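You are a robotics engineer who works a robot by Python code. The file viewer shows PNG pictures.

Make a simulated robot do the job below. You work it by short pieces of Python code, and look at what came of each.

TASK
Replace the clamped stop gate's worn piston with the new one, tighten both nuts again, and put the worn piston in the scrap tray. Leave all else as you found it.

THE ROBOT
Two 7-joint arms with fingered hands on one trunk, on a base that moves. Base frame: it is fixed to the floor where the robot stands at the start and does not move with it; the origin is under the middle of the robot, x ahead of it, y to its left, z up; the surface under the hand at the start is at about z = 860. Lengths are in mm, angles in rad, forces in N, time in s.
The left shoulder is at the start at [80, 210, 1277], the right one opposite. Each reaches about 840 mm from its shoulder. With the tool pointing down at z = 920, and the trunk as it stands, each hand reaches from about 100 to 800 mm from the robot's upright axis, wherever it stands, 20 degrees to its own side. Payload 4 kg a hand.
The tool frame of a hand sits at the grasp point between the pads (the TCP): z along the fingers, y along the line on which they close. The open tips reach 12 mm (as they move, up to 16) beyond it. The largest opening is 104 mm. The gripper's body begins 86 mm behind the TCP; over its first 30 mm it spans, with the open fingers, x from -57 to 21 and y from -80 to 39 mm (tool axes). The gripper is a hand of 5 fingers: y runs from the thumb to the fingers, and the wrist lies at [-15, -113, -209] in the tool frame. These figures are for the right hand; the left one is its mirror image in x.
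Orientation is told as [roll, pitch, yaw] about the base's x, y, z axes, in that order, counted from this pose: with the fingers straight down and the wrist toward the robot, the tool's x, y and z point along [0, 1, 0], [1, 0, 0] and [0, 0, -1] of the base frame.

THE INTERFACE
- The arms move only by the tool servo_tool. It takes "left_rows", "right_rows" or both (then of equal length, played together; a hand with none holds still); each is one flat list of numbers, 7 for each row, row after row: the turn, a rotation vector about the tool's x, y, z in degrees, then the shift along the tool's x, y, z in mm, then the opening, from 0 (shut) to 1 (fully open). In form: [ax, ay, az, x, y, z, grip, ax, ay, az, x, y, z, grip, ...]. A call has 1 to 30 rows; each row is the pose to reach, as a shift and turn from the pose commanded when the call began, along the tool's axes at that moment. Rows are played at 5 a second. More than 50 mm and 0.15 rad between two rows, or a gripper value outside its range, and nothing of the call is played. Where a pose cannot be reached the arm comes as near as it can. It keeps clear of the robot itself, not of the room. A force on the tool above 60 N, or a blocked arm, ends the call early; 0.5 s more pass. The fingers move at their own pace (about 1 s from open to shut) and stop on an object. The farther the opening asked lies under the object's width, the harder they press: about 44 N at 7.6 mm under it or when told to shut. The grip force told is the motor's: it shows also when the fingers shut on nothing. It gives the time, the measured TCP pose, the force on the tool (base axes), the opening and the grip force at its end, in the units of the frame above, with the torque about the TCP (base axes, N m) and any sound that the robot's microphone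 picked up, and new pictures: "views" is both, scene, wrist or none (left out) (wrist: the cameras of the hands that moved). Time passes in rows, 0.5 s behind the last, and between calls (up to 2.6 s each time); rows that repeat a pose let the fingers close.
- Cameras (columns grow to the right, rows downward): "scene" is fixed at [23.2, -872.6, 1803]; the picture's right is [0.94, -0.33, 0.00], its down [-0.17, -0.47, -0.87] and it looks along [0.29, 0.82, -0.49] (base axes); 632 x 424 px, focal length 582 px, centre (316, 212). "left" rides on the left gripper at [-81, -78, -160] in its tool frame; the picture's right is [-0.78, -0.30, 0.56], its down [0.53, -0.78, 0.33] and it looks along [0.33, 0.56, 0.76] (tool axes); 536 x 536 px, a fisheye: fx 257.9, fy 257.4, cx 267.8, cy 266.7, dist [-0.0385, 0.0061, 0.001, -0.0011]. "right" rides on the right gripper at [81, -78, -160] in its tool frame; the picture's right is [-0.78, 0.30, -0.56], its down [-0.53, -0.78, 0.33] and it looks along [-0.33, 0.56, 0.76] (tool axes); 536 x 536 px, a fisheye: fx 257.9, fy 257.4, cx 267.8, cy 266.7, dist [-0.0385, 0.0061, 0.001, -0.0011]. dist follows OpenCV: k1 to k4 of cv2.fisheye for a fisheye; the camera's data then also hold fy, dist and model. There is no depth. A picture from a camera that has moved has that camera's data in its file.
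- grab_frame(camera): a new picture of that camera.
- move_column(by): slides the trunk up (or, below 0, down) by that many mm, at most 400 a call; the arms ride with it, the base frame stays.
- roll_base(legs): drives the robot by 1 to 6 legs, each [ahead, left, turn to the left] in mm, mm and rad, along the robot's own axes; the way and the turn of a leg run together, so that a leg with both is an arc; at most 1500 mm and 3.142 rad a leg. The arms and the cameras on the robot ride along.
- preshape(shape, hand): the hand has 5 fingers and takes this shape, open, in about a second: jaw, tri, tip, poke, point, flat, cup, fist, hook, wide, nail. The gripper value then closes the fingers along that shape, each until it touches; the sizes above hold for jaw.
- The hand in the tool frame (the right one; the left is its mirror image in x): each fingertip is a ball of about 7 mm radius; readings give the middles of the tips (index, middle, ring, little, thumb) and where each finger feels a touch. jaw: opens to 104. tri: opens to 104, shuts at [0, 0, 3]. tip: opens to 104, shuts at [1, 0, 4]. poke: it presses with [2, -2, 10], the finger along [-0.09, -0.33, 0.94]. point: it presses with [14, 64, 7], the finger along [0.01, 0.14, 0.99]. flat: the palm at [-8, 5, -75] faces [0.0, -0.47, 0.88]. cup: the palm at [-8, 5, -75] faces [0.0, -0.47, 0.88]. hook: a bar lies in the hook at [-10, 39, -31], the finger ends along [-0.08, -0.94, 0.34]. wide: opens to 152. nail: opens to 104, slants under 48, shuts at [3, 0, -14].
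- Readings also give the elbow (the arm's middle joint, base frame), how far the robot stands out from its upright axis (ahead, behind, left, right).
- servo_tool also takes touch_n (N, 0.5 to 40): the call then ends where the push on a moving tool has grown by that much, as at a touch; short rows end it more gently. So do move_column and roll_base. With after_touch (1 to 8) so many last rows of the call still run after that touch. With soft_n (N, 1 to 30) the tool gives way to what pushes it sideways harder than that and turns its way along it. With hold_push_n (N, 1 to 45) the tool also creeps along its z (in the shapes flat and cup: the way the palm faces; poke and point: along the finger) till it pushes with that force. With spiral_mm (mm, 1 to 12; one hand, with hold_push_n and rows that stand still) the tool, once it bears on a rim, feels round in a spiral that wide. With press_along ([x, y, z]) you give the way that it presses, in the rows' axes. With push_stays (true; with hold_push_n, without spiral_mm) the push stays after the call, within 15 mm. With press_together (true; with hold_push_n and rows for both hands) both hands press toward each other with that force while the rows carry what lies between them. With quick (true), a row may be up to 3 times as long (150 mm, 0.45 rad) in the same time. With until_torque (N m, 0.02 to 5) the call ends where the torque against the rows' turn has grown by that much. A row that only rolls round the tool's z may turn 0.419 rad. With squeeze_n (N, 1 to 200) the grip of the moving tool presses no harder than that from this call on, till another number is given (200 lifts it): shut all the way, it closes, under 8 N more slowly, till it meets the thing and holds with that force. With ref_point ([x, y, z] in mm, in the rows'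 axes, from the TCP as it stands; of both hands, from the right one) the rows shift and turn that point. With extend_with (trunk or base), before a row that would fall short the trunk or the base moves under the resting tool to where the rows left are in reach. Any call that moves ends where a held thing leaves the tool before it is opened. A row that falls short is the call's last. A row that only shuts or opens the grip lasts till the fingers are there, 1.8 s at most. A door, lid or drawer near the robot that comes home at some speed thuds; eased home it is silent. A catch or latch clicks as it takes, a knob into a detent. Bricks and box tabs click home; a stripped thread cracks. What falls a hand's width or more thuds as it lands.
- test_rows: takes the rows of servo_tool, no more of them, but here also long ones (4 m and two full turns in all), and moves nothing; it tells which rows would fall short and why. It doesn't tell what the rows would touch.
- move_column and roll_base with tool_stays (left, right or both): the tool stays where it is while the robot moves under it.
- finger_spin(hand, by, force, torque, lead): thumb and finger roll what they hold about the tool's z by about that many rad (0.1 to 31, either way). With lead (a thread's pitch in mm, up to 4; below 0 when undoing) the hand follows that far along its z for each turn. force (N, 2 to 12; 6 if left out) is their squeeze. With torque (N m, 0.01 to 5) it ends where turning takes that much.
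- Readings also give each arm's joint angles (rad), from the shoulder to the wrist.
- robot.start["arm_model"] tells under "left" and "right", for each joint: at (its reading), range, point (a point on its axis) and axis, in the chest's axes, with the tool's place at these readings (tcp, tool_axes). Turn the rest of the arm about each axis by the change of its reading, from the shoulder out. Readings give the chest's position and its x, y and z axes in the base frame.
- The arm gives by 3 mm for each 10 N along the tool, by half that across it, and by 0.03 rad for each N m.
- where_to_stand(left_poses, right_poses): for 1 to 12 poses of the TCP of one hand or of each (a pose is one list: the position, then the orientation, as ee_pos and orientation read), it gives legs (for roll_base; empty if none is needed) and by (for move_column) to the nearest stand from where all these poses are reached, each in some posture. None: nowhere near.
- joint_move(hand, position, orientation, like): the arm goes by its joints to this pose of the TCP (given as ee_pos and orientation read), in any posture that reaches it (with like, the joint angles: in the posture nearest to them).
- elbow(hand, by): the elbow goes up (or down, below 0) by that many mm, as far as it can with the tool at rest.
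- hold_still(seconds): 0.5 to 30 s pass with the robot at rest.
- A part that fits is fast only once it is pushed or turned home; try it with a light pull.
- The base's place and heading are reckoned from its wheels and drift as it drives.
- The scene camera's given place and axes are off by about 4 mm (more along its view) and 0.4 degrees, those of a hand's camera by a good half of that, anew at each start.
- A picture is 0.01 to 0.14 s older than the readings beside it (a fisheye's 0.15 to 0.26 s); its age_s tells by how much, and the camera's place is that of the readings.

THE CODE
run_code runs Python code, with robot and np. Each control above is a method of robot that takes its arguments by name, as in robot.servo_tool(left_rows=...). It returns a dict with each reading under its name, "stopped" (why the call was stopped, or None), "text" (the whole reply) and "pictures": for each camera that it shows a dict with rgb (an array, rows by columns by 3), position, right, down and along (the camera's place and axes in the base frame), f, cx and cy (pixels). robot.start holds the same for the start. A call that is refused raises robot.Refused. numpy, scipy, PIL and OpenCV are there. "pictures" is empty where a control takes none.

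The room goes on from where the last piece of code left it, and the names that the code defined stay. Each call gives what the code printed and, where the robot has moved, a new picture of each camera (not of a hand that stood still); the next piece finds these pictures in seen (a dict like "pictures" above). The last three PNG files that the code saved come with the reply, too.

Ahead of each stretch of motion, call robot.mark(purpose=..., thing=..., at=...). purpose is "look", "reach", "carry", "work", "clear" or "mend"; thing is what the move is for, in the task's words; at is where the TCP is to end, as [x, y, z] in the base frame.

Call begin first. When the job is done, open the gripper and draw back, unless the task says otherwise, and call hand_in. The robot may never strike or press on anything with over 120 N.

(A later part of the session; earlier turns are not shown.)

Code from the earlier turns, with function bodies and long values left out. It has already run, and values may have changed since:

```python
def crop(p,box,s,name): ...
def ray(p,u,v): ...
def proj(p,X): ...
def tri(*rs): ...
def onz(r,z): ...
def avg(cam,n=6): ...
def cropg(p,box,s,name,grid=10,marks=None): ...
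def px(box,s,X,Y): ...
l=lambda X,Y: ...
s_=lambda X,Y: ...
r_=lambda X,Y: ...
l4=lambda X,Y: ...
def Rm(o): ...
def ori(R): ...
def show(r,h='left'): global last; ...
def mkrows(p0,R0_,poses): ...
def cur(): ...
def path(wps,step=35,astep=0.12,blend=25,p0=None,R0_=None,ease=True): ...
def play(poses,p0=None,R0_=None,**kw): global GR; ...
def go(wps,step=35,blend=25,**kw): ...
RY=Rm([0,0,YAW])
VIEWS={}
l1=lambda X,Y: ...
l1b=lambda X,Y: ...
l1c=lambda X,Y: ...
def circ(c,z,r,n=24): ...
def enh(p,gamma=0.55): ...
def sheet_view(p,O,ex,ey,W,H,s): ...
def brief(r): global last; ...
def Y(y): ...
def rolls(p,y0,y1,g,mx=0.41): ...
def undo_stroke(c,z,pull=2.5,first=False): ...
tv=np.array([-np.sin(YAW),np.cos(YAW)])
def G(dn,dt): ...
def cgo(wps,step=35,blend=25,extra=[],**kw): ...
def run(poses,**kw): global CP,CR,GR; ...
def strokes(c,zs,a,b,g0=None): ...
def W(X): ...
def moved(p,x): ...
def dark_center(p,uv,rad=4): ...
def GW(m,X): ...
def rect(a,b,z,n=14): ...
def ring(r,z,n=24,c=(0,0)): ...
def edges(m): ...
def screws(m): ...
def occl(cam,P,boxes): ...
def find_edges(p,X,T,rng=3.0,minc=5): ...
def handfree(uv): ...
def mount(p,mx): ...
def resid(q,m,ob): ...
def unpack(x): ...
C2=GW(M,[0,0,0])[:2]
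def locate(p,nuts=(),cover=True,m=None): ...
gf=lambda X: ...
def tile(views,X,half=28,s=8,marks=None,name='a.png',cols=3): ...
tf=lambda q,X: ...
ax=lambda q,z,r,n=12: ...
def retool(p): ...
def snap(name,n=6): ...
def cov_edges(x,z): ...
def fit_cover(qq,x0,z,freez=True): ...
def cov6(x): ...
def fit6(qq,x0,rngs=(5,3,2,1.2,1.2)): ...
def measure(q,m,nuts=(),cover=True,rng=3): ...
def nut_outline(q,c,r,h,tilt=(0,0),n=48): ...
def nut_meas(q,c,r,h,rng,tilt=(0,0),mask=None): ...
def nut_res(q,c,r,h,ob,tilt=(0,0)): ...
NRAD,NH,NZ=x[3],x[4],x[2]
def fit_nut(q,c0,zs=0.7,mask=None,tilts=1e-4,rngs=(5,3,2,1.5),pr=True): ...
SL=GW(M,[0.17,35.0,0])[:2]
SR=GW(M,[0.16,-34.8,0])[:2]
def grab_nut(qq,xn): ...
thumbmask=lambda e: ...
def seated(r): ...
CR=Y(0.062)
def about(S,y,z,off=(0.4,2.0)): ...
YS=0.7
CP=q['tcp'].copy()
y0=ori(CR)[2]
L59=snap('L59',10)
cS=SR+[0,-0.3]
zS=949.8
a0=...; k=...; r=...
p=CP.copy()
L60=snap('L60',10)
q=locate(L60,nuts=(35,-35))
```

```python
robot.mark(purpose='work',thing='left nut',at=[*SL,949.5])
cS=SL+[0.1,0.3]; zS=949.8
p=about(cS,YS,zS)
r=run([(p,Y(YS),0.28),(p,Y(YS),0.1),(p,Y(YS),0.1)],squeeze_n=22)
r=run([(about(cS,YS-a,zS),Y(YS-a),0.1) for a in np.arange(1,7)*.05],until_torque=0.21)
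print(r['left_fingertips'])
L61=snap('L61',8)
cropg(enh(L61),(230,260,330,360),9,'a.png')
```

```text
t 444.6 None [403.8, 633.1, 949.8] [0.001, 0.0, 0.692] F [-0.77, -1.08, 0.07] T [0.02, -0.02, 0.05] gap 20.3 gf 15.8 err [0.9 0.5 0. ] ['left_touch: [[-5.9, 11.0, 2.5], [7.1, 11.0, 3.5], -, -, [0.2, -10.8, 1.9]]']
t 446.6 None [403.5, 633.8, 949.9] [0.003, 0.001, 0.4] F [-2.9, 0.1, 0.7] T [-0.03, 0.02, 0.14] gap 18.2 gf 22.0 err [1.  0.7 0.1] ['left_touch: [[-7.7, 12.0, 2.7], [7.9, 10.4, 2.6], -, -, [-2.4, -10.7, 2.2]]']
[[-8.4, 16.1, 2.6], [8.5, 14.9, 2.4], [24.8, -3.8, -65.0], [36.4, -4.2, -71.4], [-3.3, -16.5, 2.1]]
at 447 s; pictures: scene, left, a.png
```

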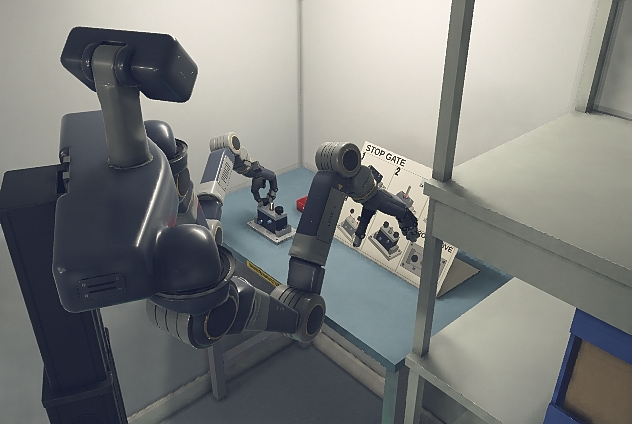

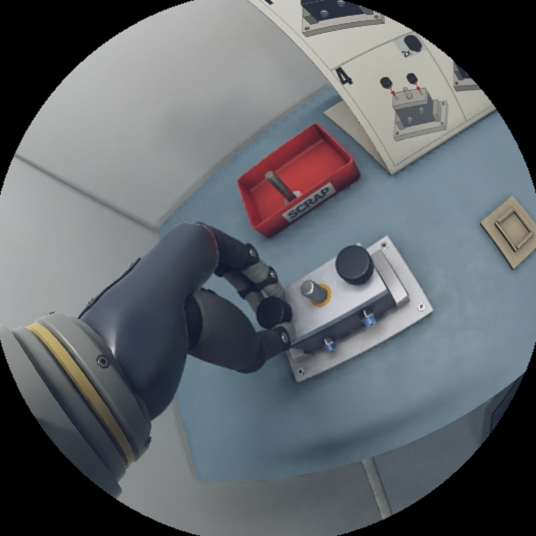

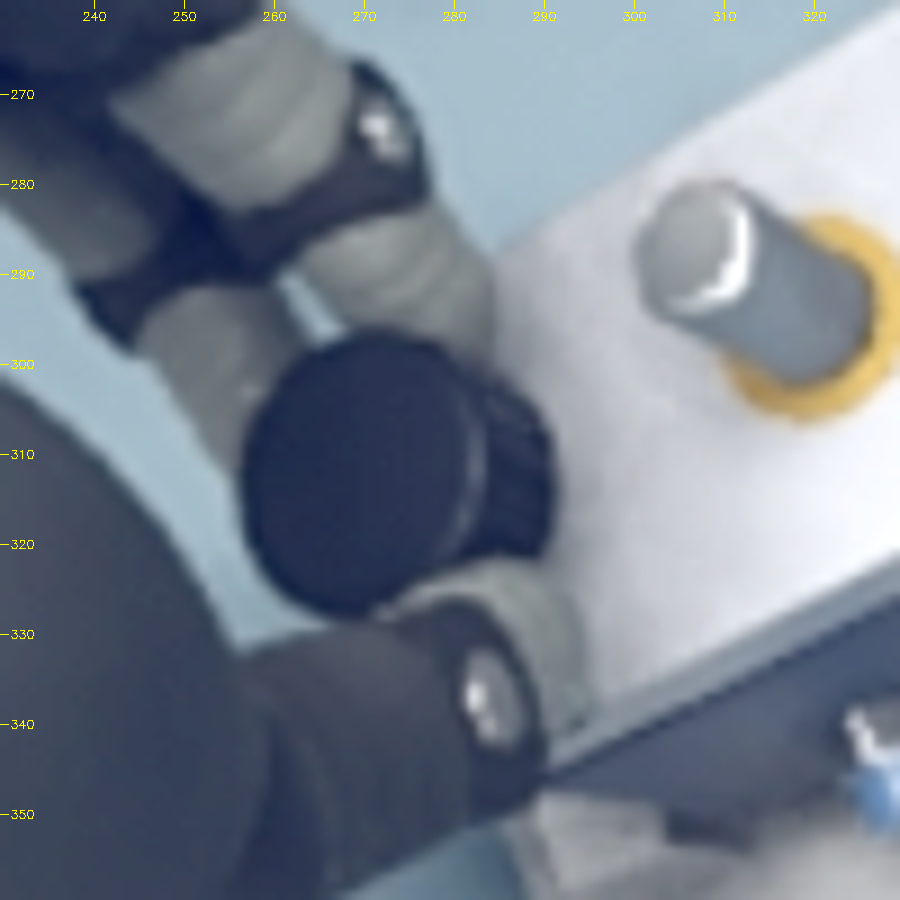

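```python
r=run([(about(cS,YS-a,zS),Y(YS-a),0.1) for a in (.35,.4,.45)],until_torque=0.08)
print(r['left_fingertips'])
L62=snap('L62',8)
cropg(enh(L62),(230,260,330,360),9,'a.png')
```

```text
t 447.7 None [402.4, 634.6, 949.5] [0.007, 0.001, 0.252] F [-1.9, 4.3, -0.1] T [-0.01, -0.04, 0.21] gap 18.1 gf 21.6 err [ 0.1  1.3 -0.3] ['left_touch: [[-6.9, 12.4, 3.5], [6.4, 8.5, 2.3], -, -, [2.8, -10.0, 1.8]]']
[[-8.3, 16.5, 3.2], [8.7, 13.0, 2.4], [24.8, -3.8, -65.0], [36.4, -4.2, -71.4], [3.8, -14.0, 1.7]]
at 448 s; pictures: scene, left, a.png
```

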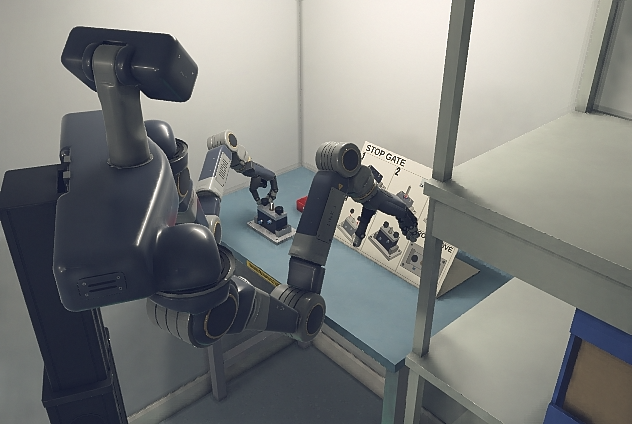

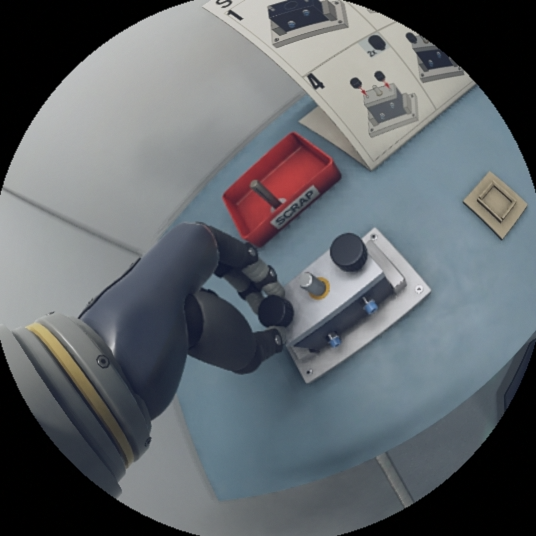

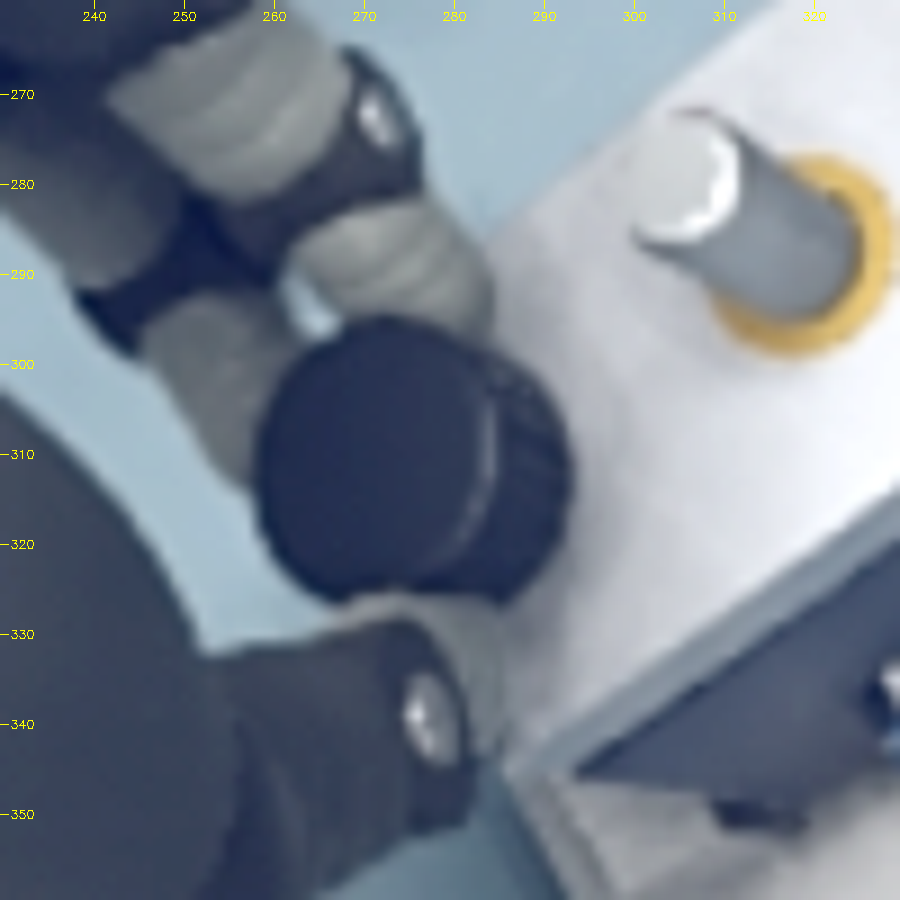

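```python
robot.mark(purpose='clear',thing='stop gate',at=[*G(-90,45),1070])
p=CP.copy()
run([(p,CR,0.37),(p+[0,0,10],CR,0.39),(p+[0,0,30],Y(0.3),0.45)]+path([((*G(-20,38),1035),RY,0.8),((*G(-90,45),1070),RY,1.0)],p0=p+[0,0,30],R0_=Y(0.3)))
L63=snap('L63',12);q=locate(L63,nuts=(35,-35))
fit_nut(q,[*SL,953.8],zs=1.5,tilts=0.001);fit_nut(q,[*SR,953.8],zs=1.5,tilts=0.001)
cropg(q,(230,130,480,350),5,'a.png',grid=20,marks=circ(C2,957,5.5,10))
S1=avg('scene',6);cropg(S1,(200,160,330,260),8,'b.png',grid=20)
for nm,pp,us in (('start',VIEWS['L1']['fit'],[(331.5,153.3),(365.5,190.8),(280.3,247.5),(261.3,203.3)]),):
    print([gf(onz(ray(pp,*u),896)) for u in us]); 
    cropg(q,(230,130,480,350),5,'c.png',grid=20,marks=[onz(ray(pp,*u),896) for u in us]+[onz(ray(pp,*px((460,210),12,*u)),862) for u in [(783,590),(433,918),(125,453),(472,160)]])
```

```text
t 451.0 None [315.4, 607.3, 1069.0] [0.002, 0.004, 0.384] F [-0.2, -0.6, 1.5] T [0.0, -0.01, -0.01] gap 97.9 gf 0.1 err [-0.3 -0.3 -1. ] []
true tcp [ 316.3  608.3 1070.5] ori [0.0034 0.0007 0.3897] gate frame [ -90.7   44.6 1070.5] minus cmd [0.6 0.6 0.5] n 103 med 0.18
nut [404.06 634.7  953.14] tilt [0. 0.] gate [4.6000e-01 3.5730e+01 9.5314e+02] tool [ -9.25  91.27 117.27] n 47 med 0.11
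nut [431.67 569.8  952.09] tilt [ 0. -0.] gate [  1.32 -34.79 952.09] tool [-79.78  92.15 118.08] n 48 med 0.07
[array([238.2, -95.9, 896. ]), array([137.4, -95.5, 896. ]), array([140.2,  48.6, 896. ]), array([240. ,  47.6, 896. ])]
at 451 s; pictures: scene, left, a.png, b.png, c.png
```

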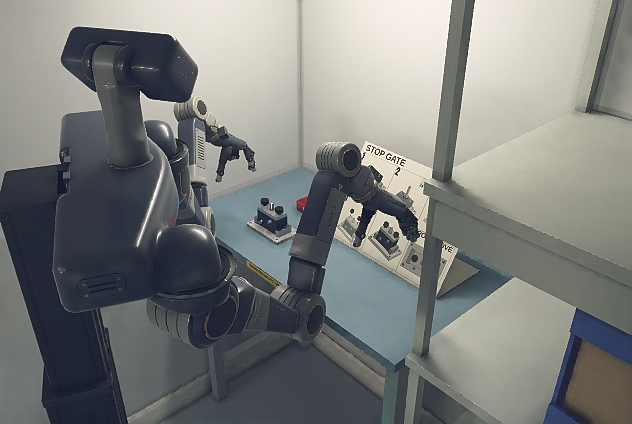

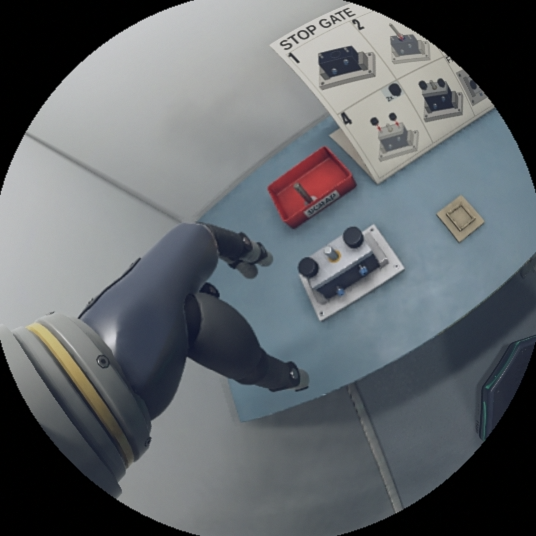

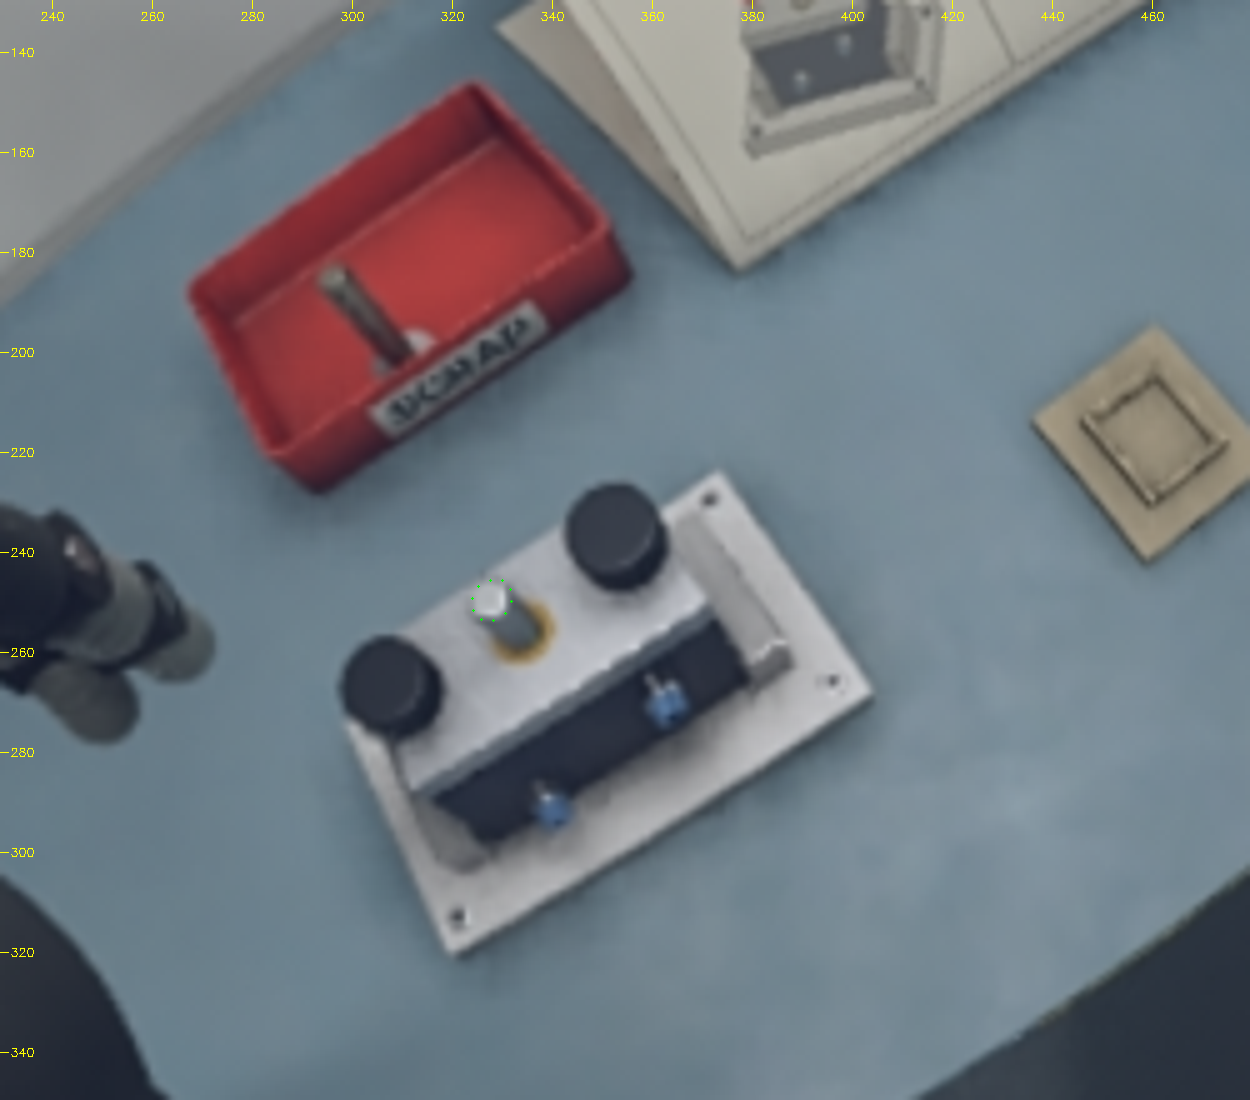

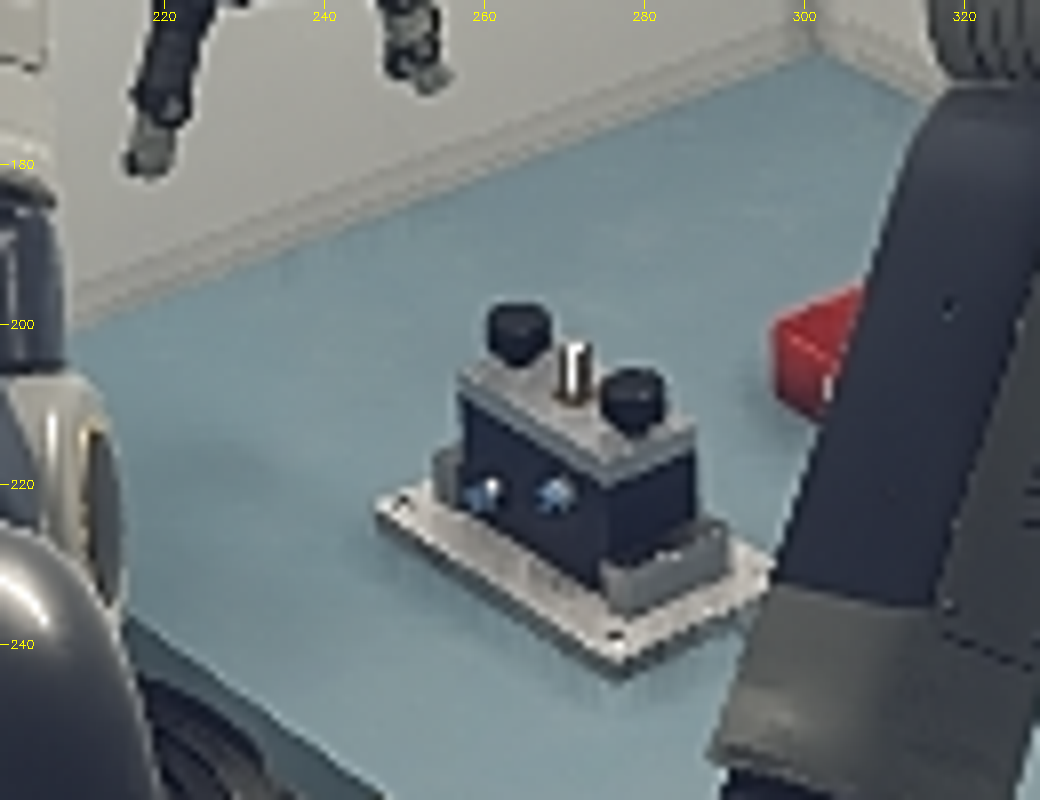

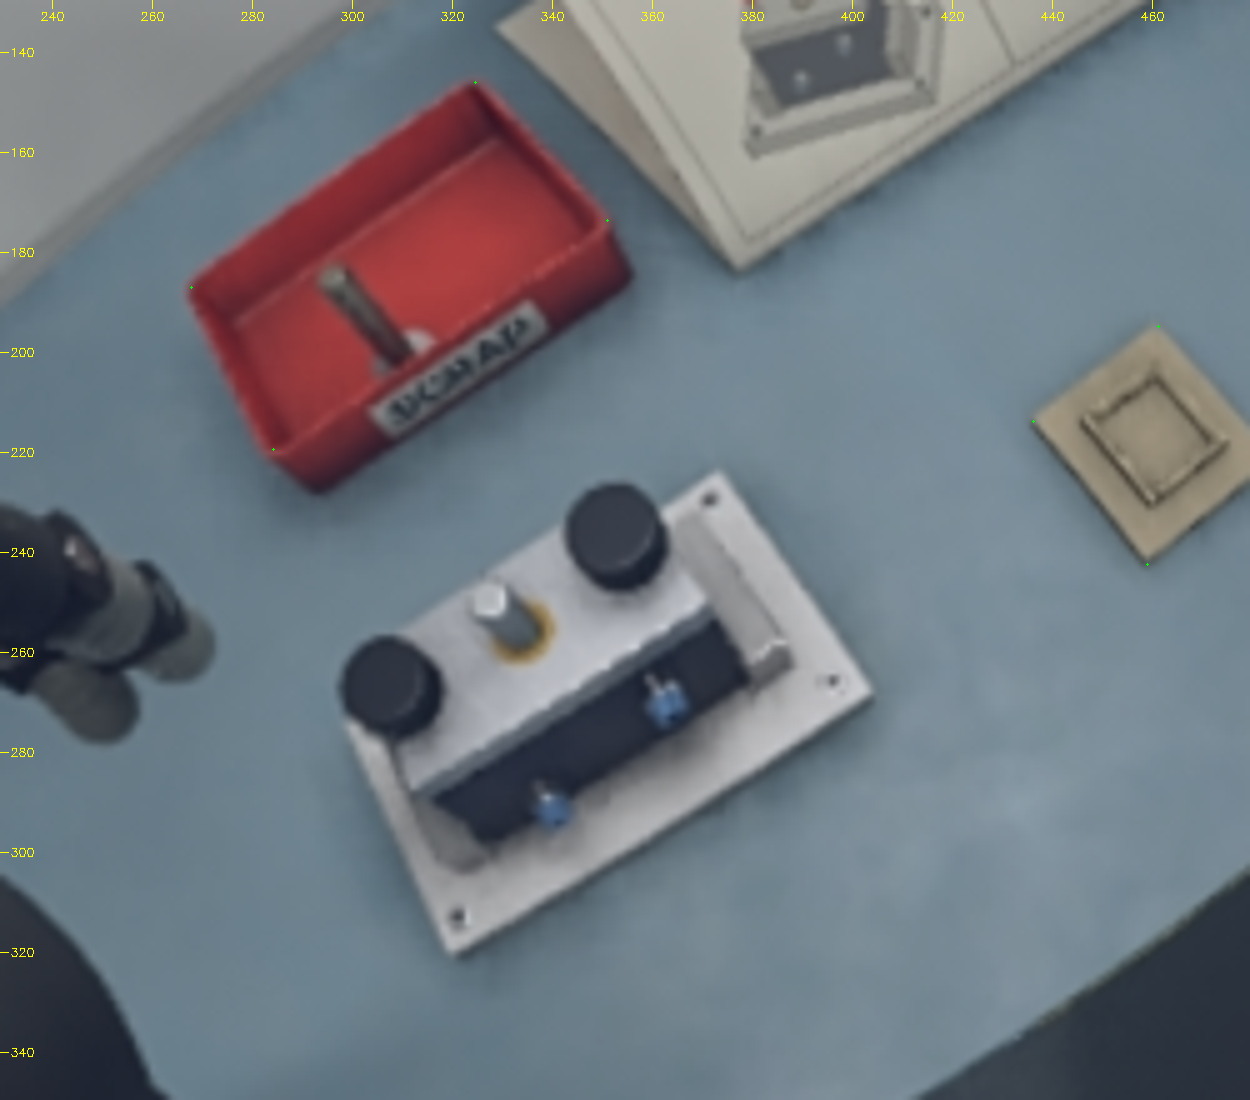

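Request:
hand_in()

```text
Handed in.
```

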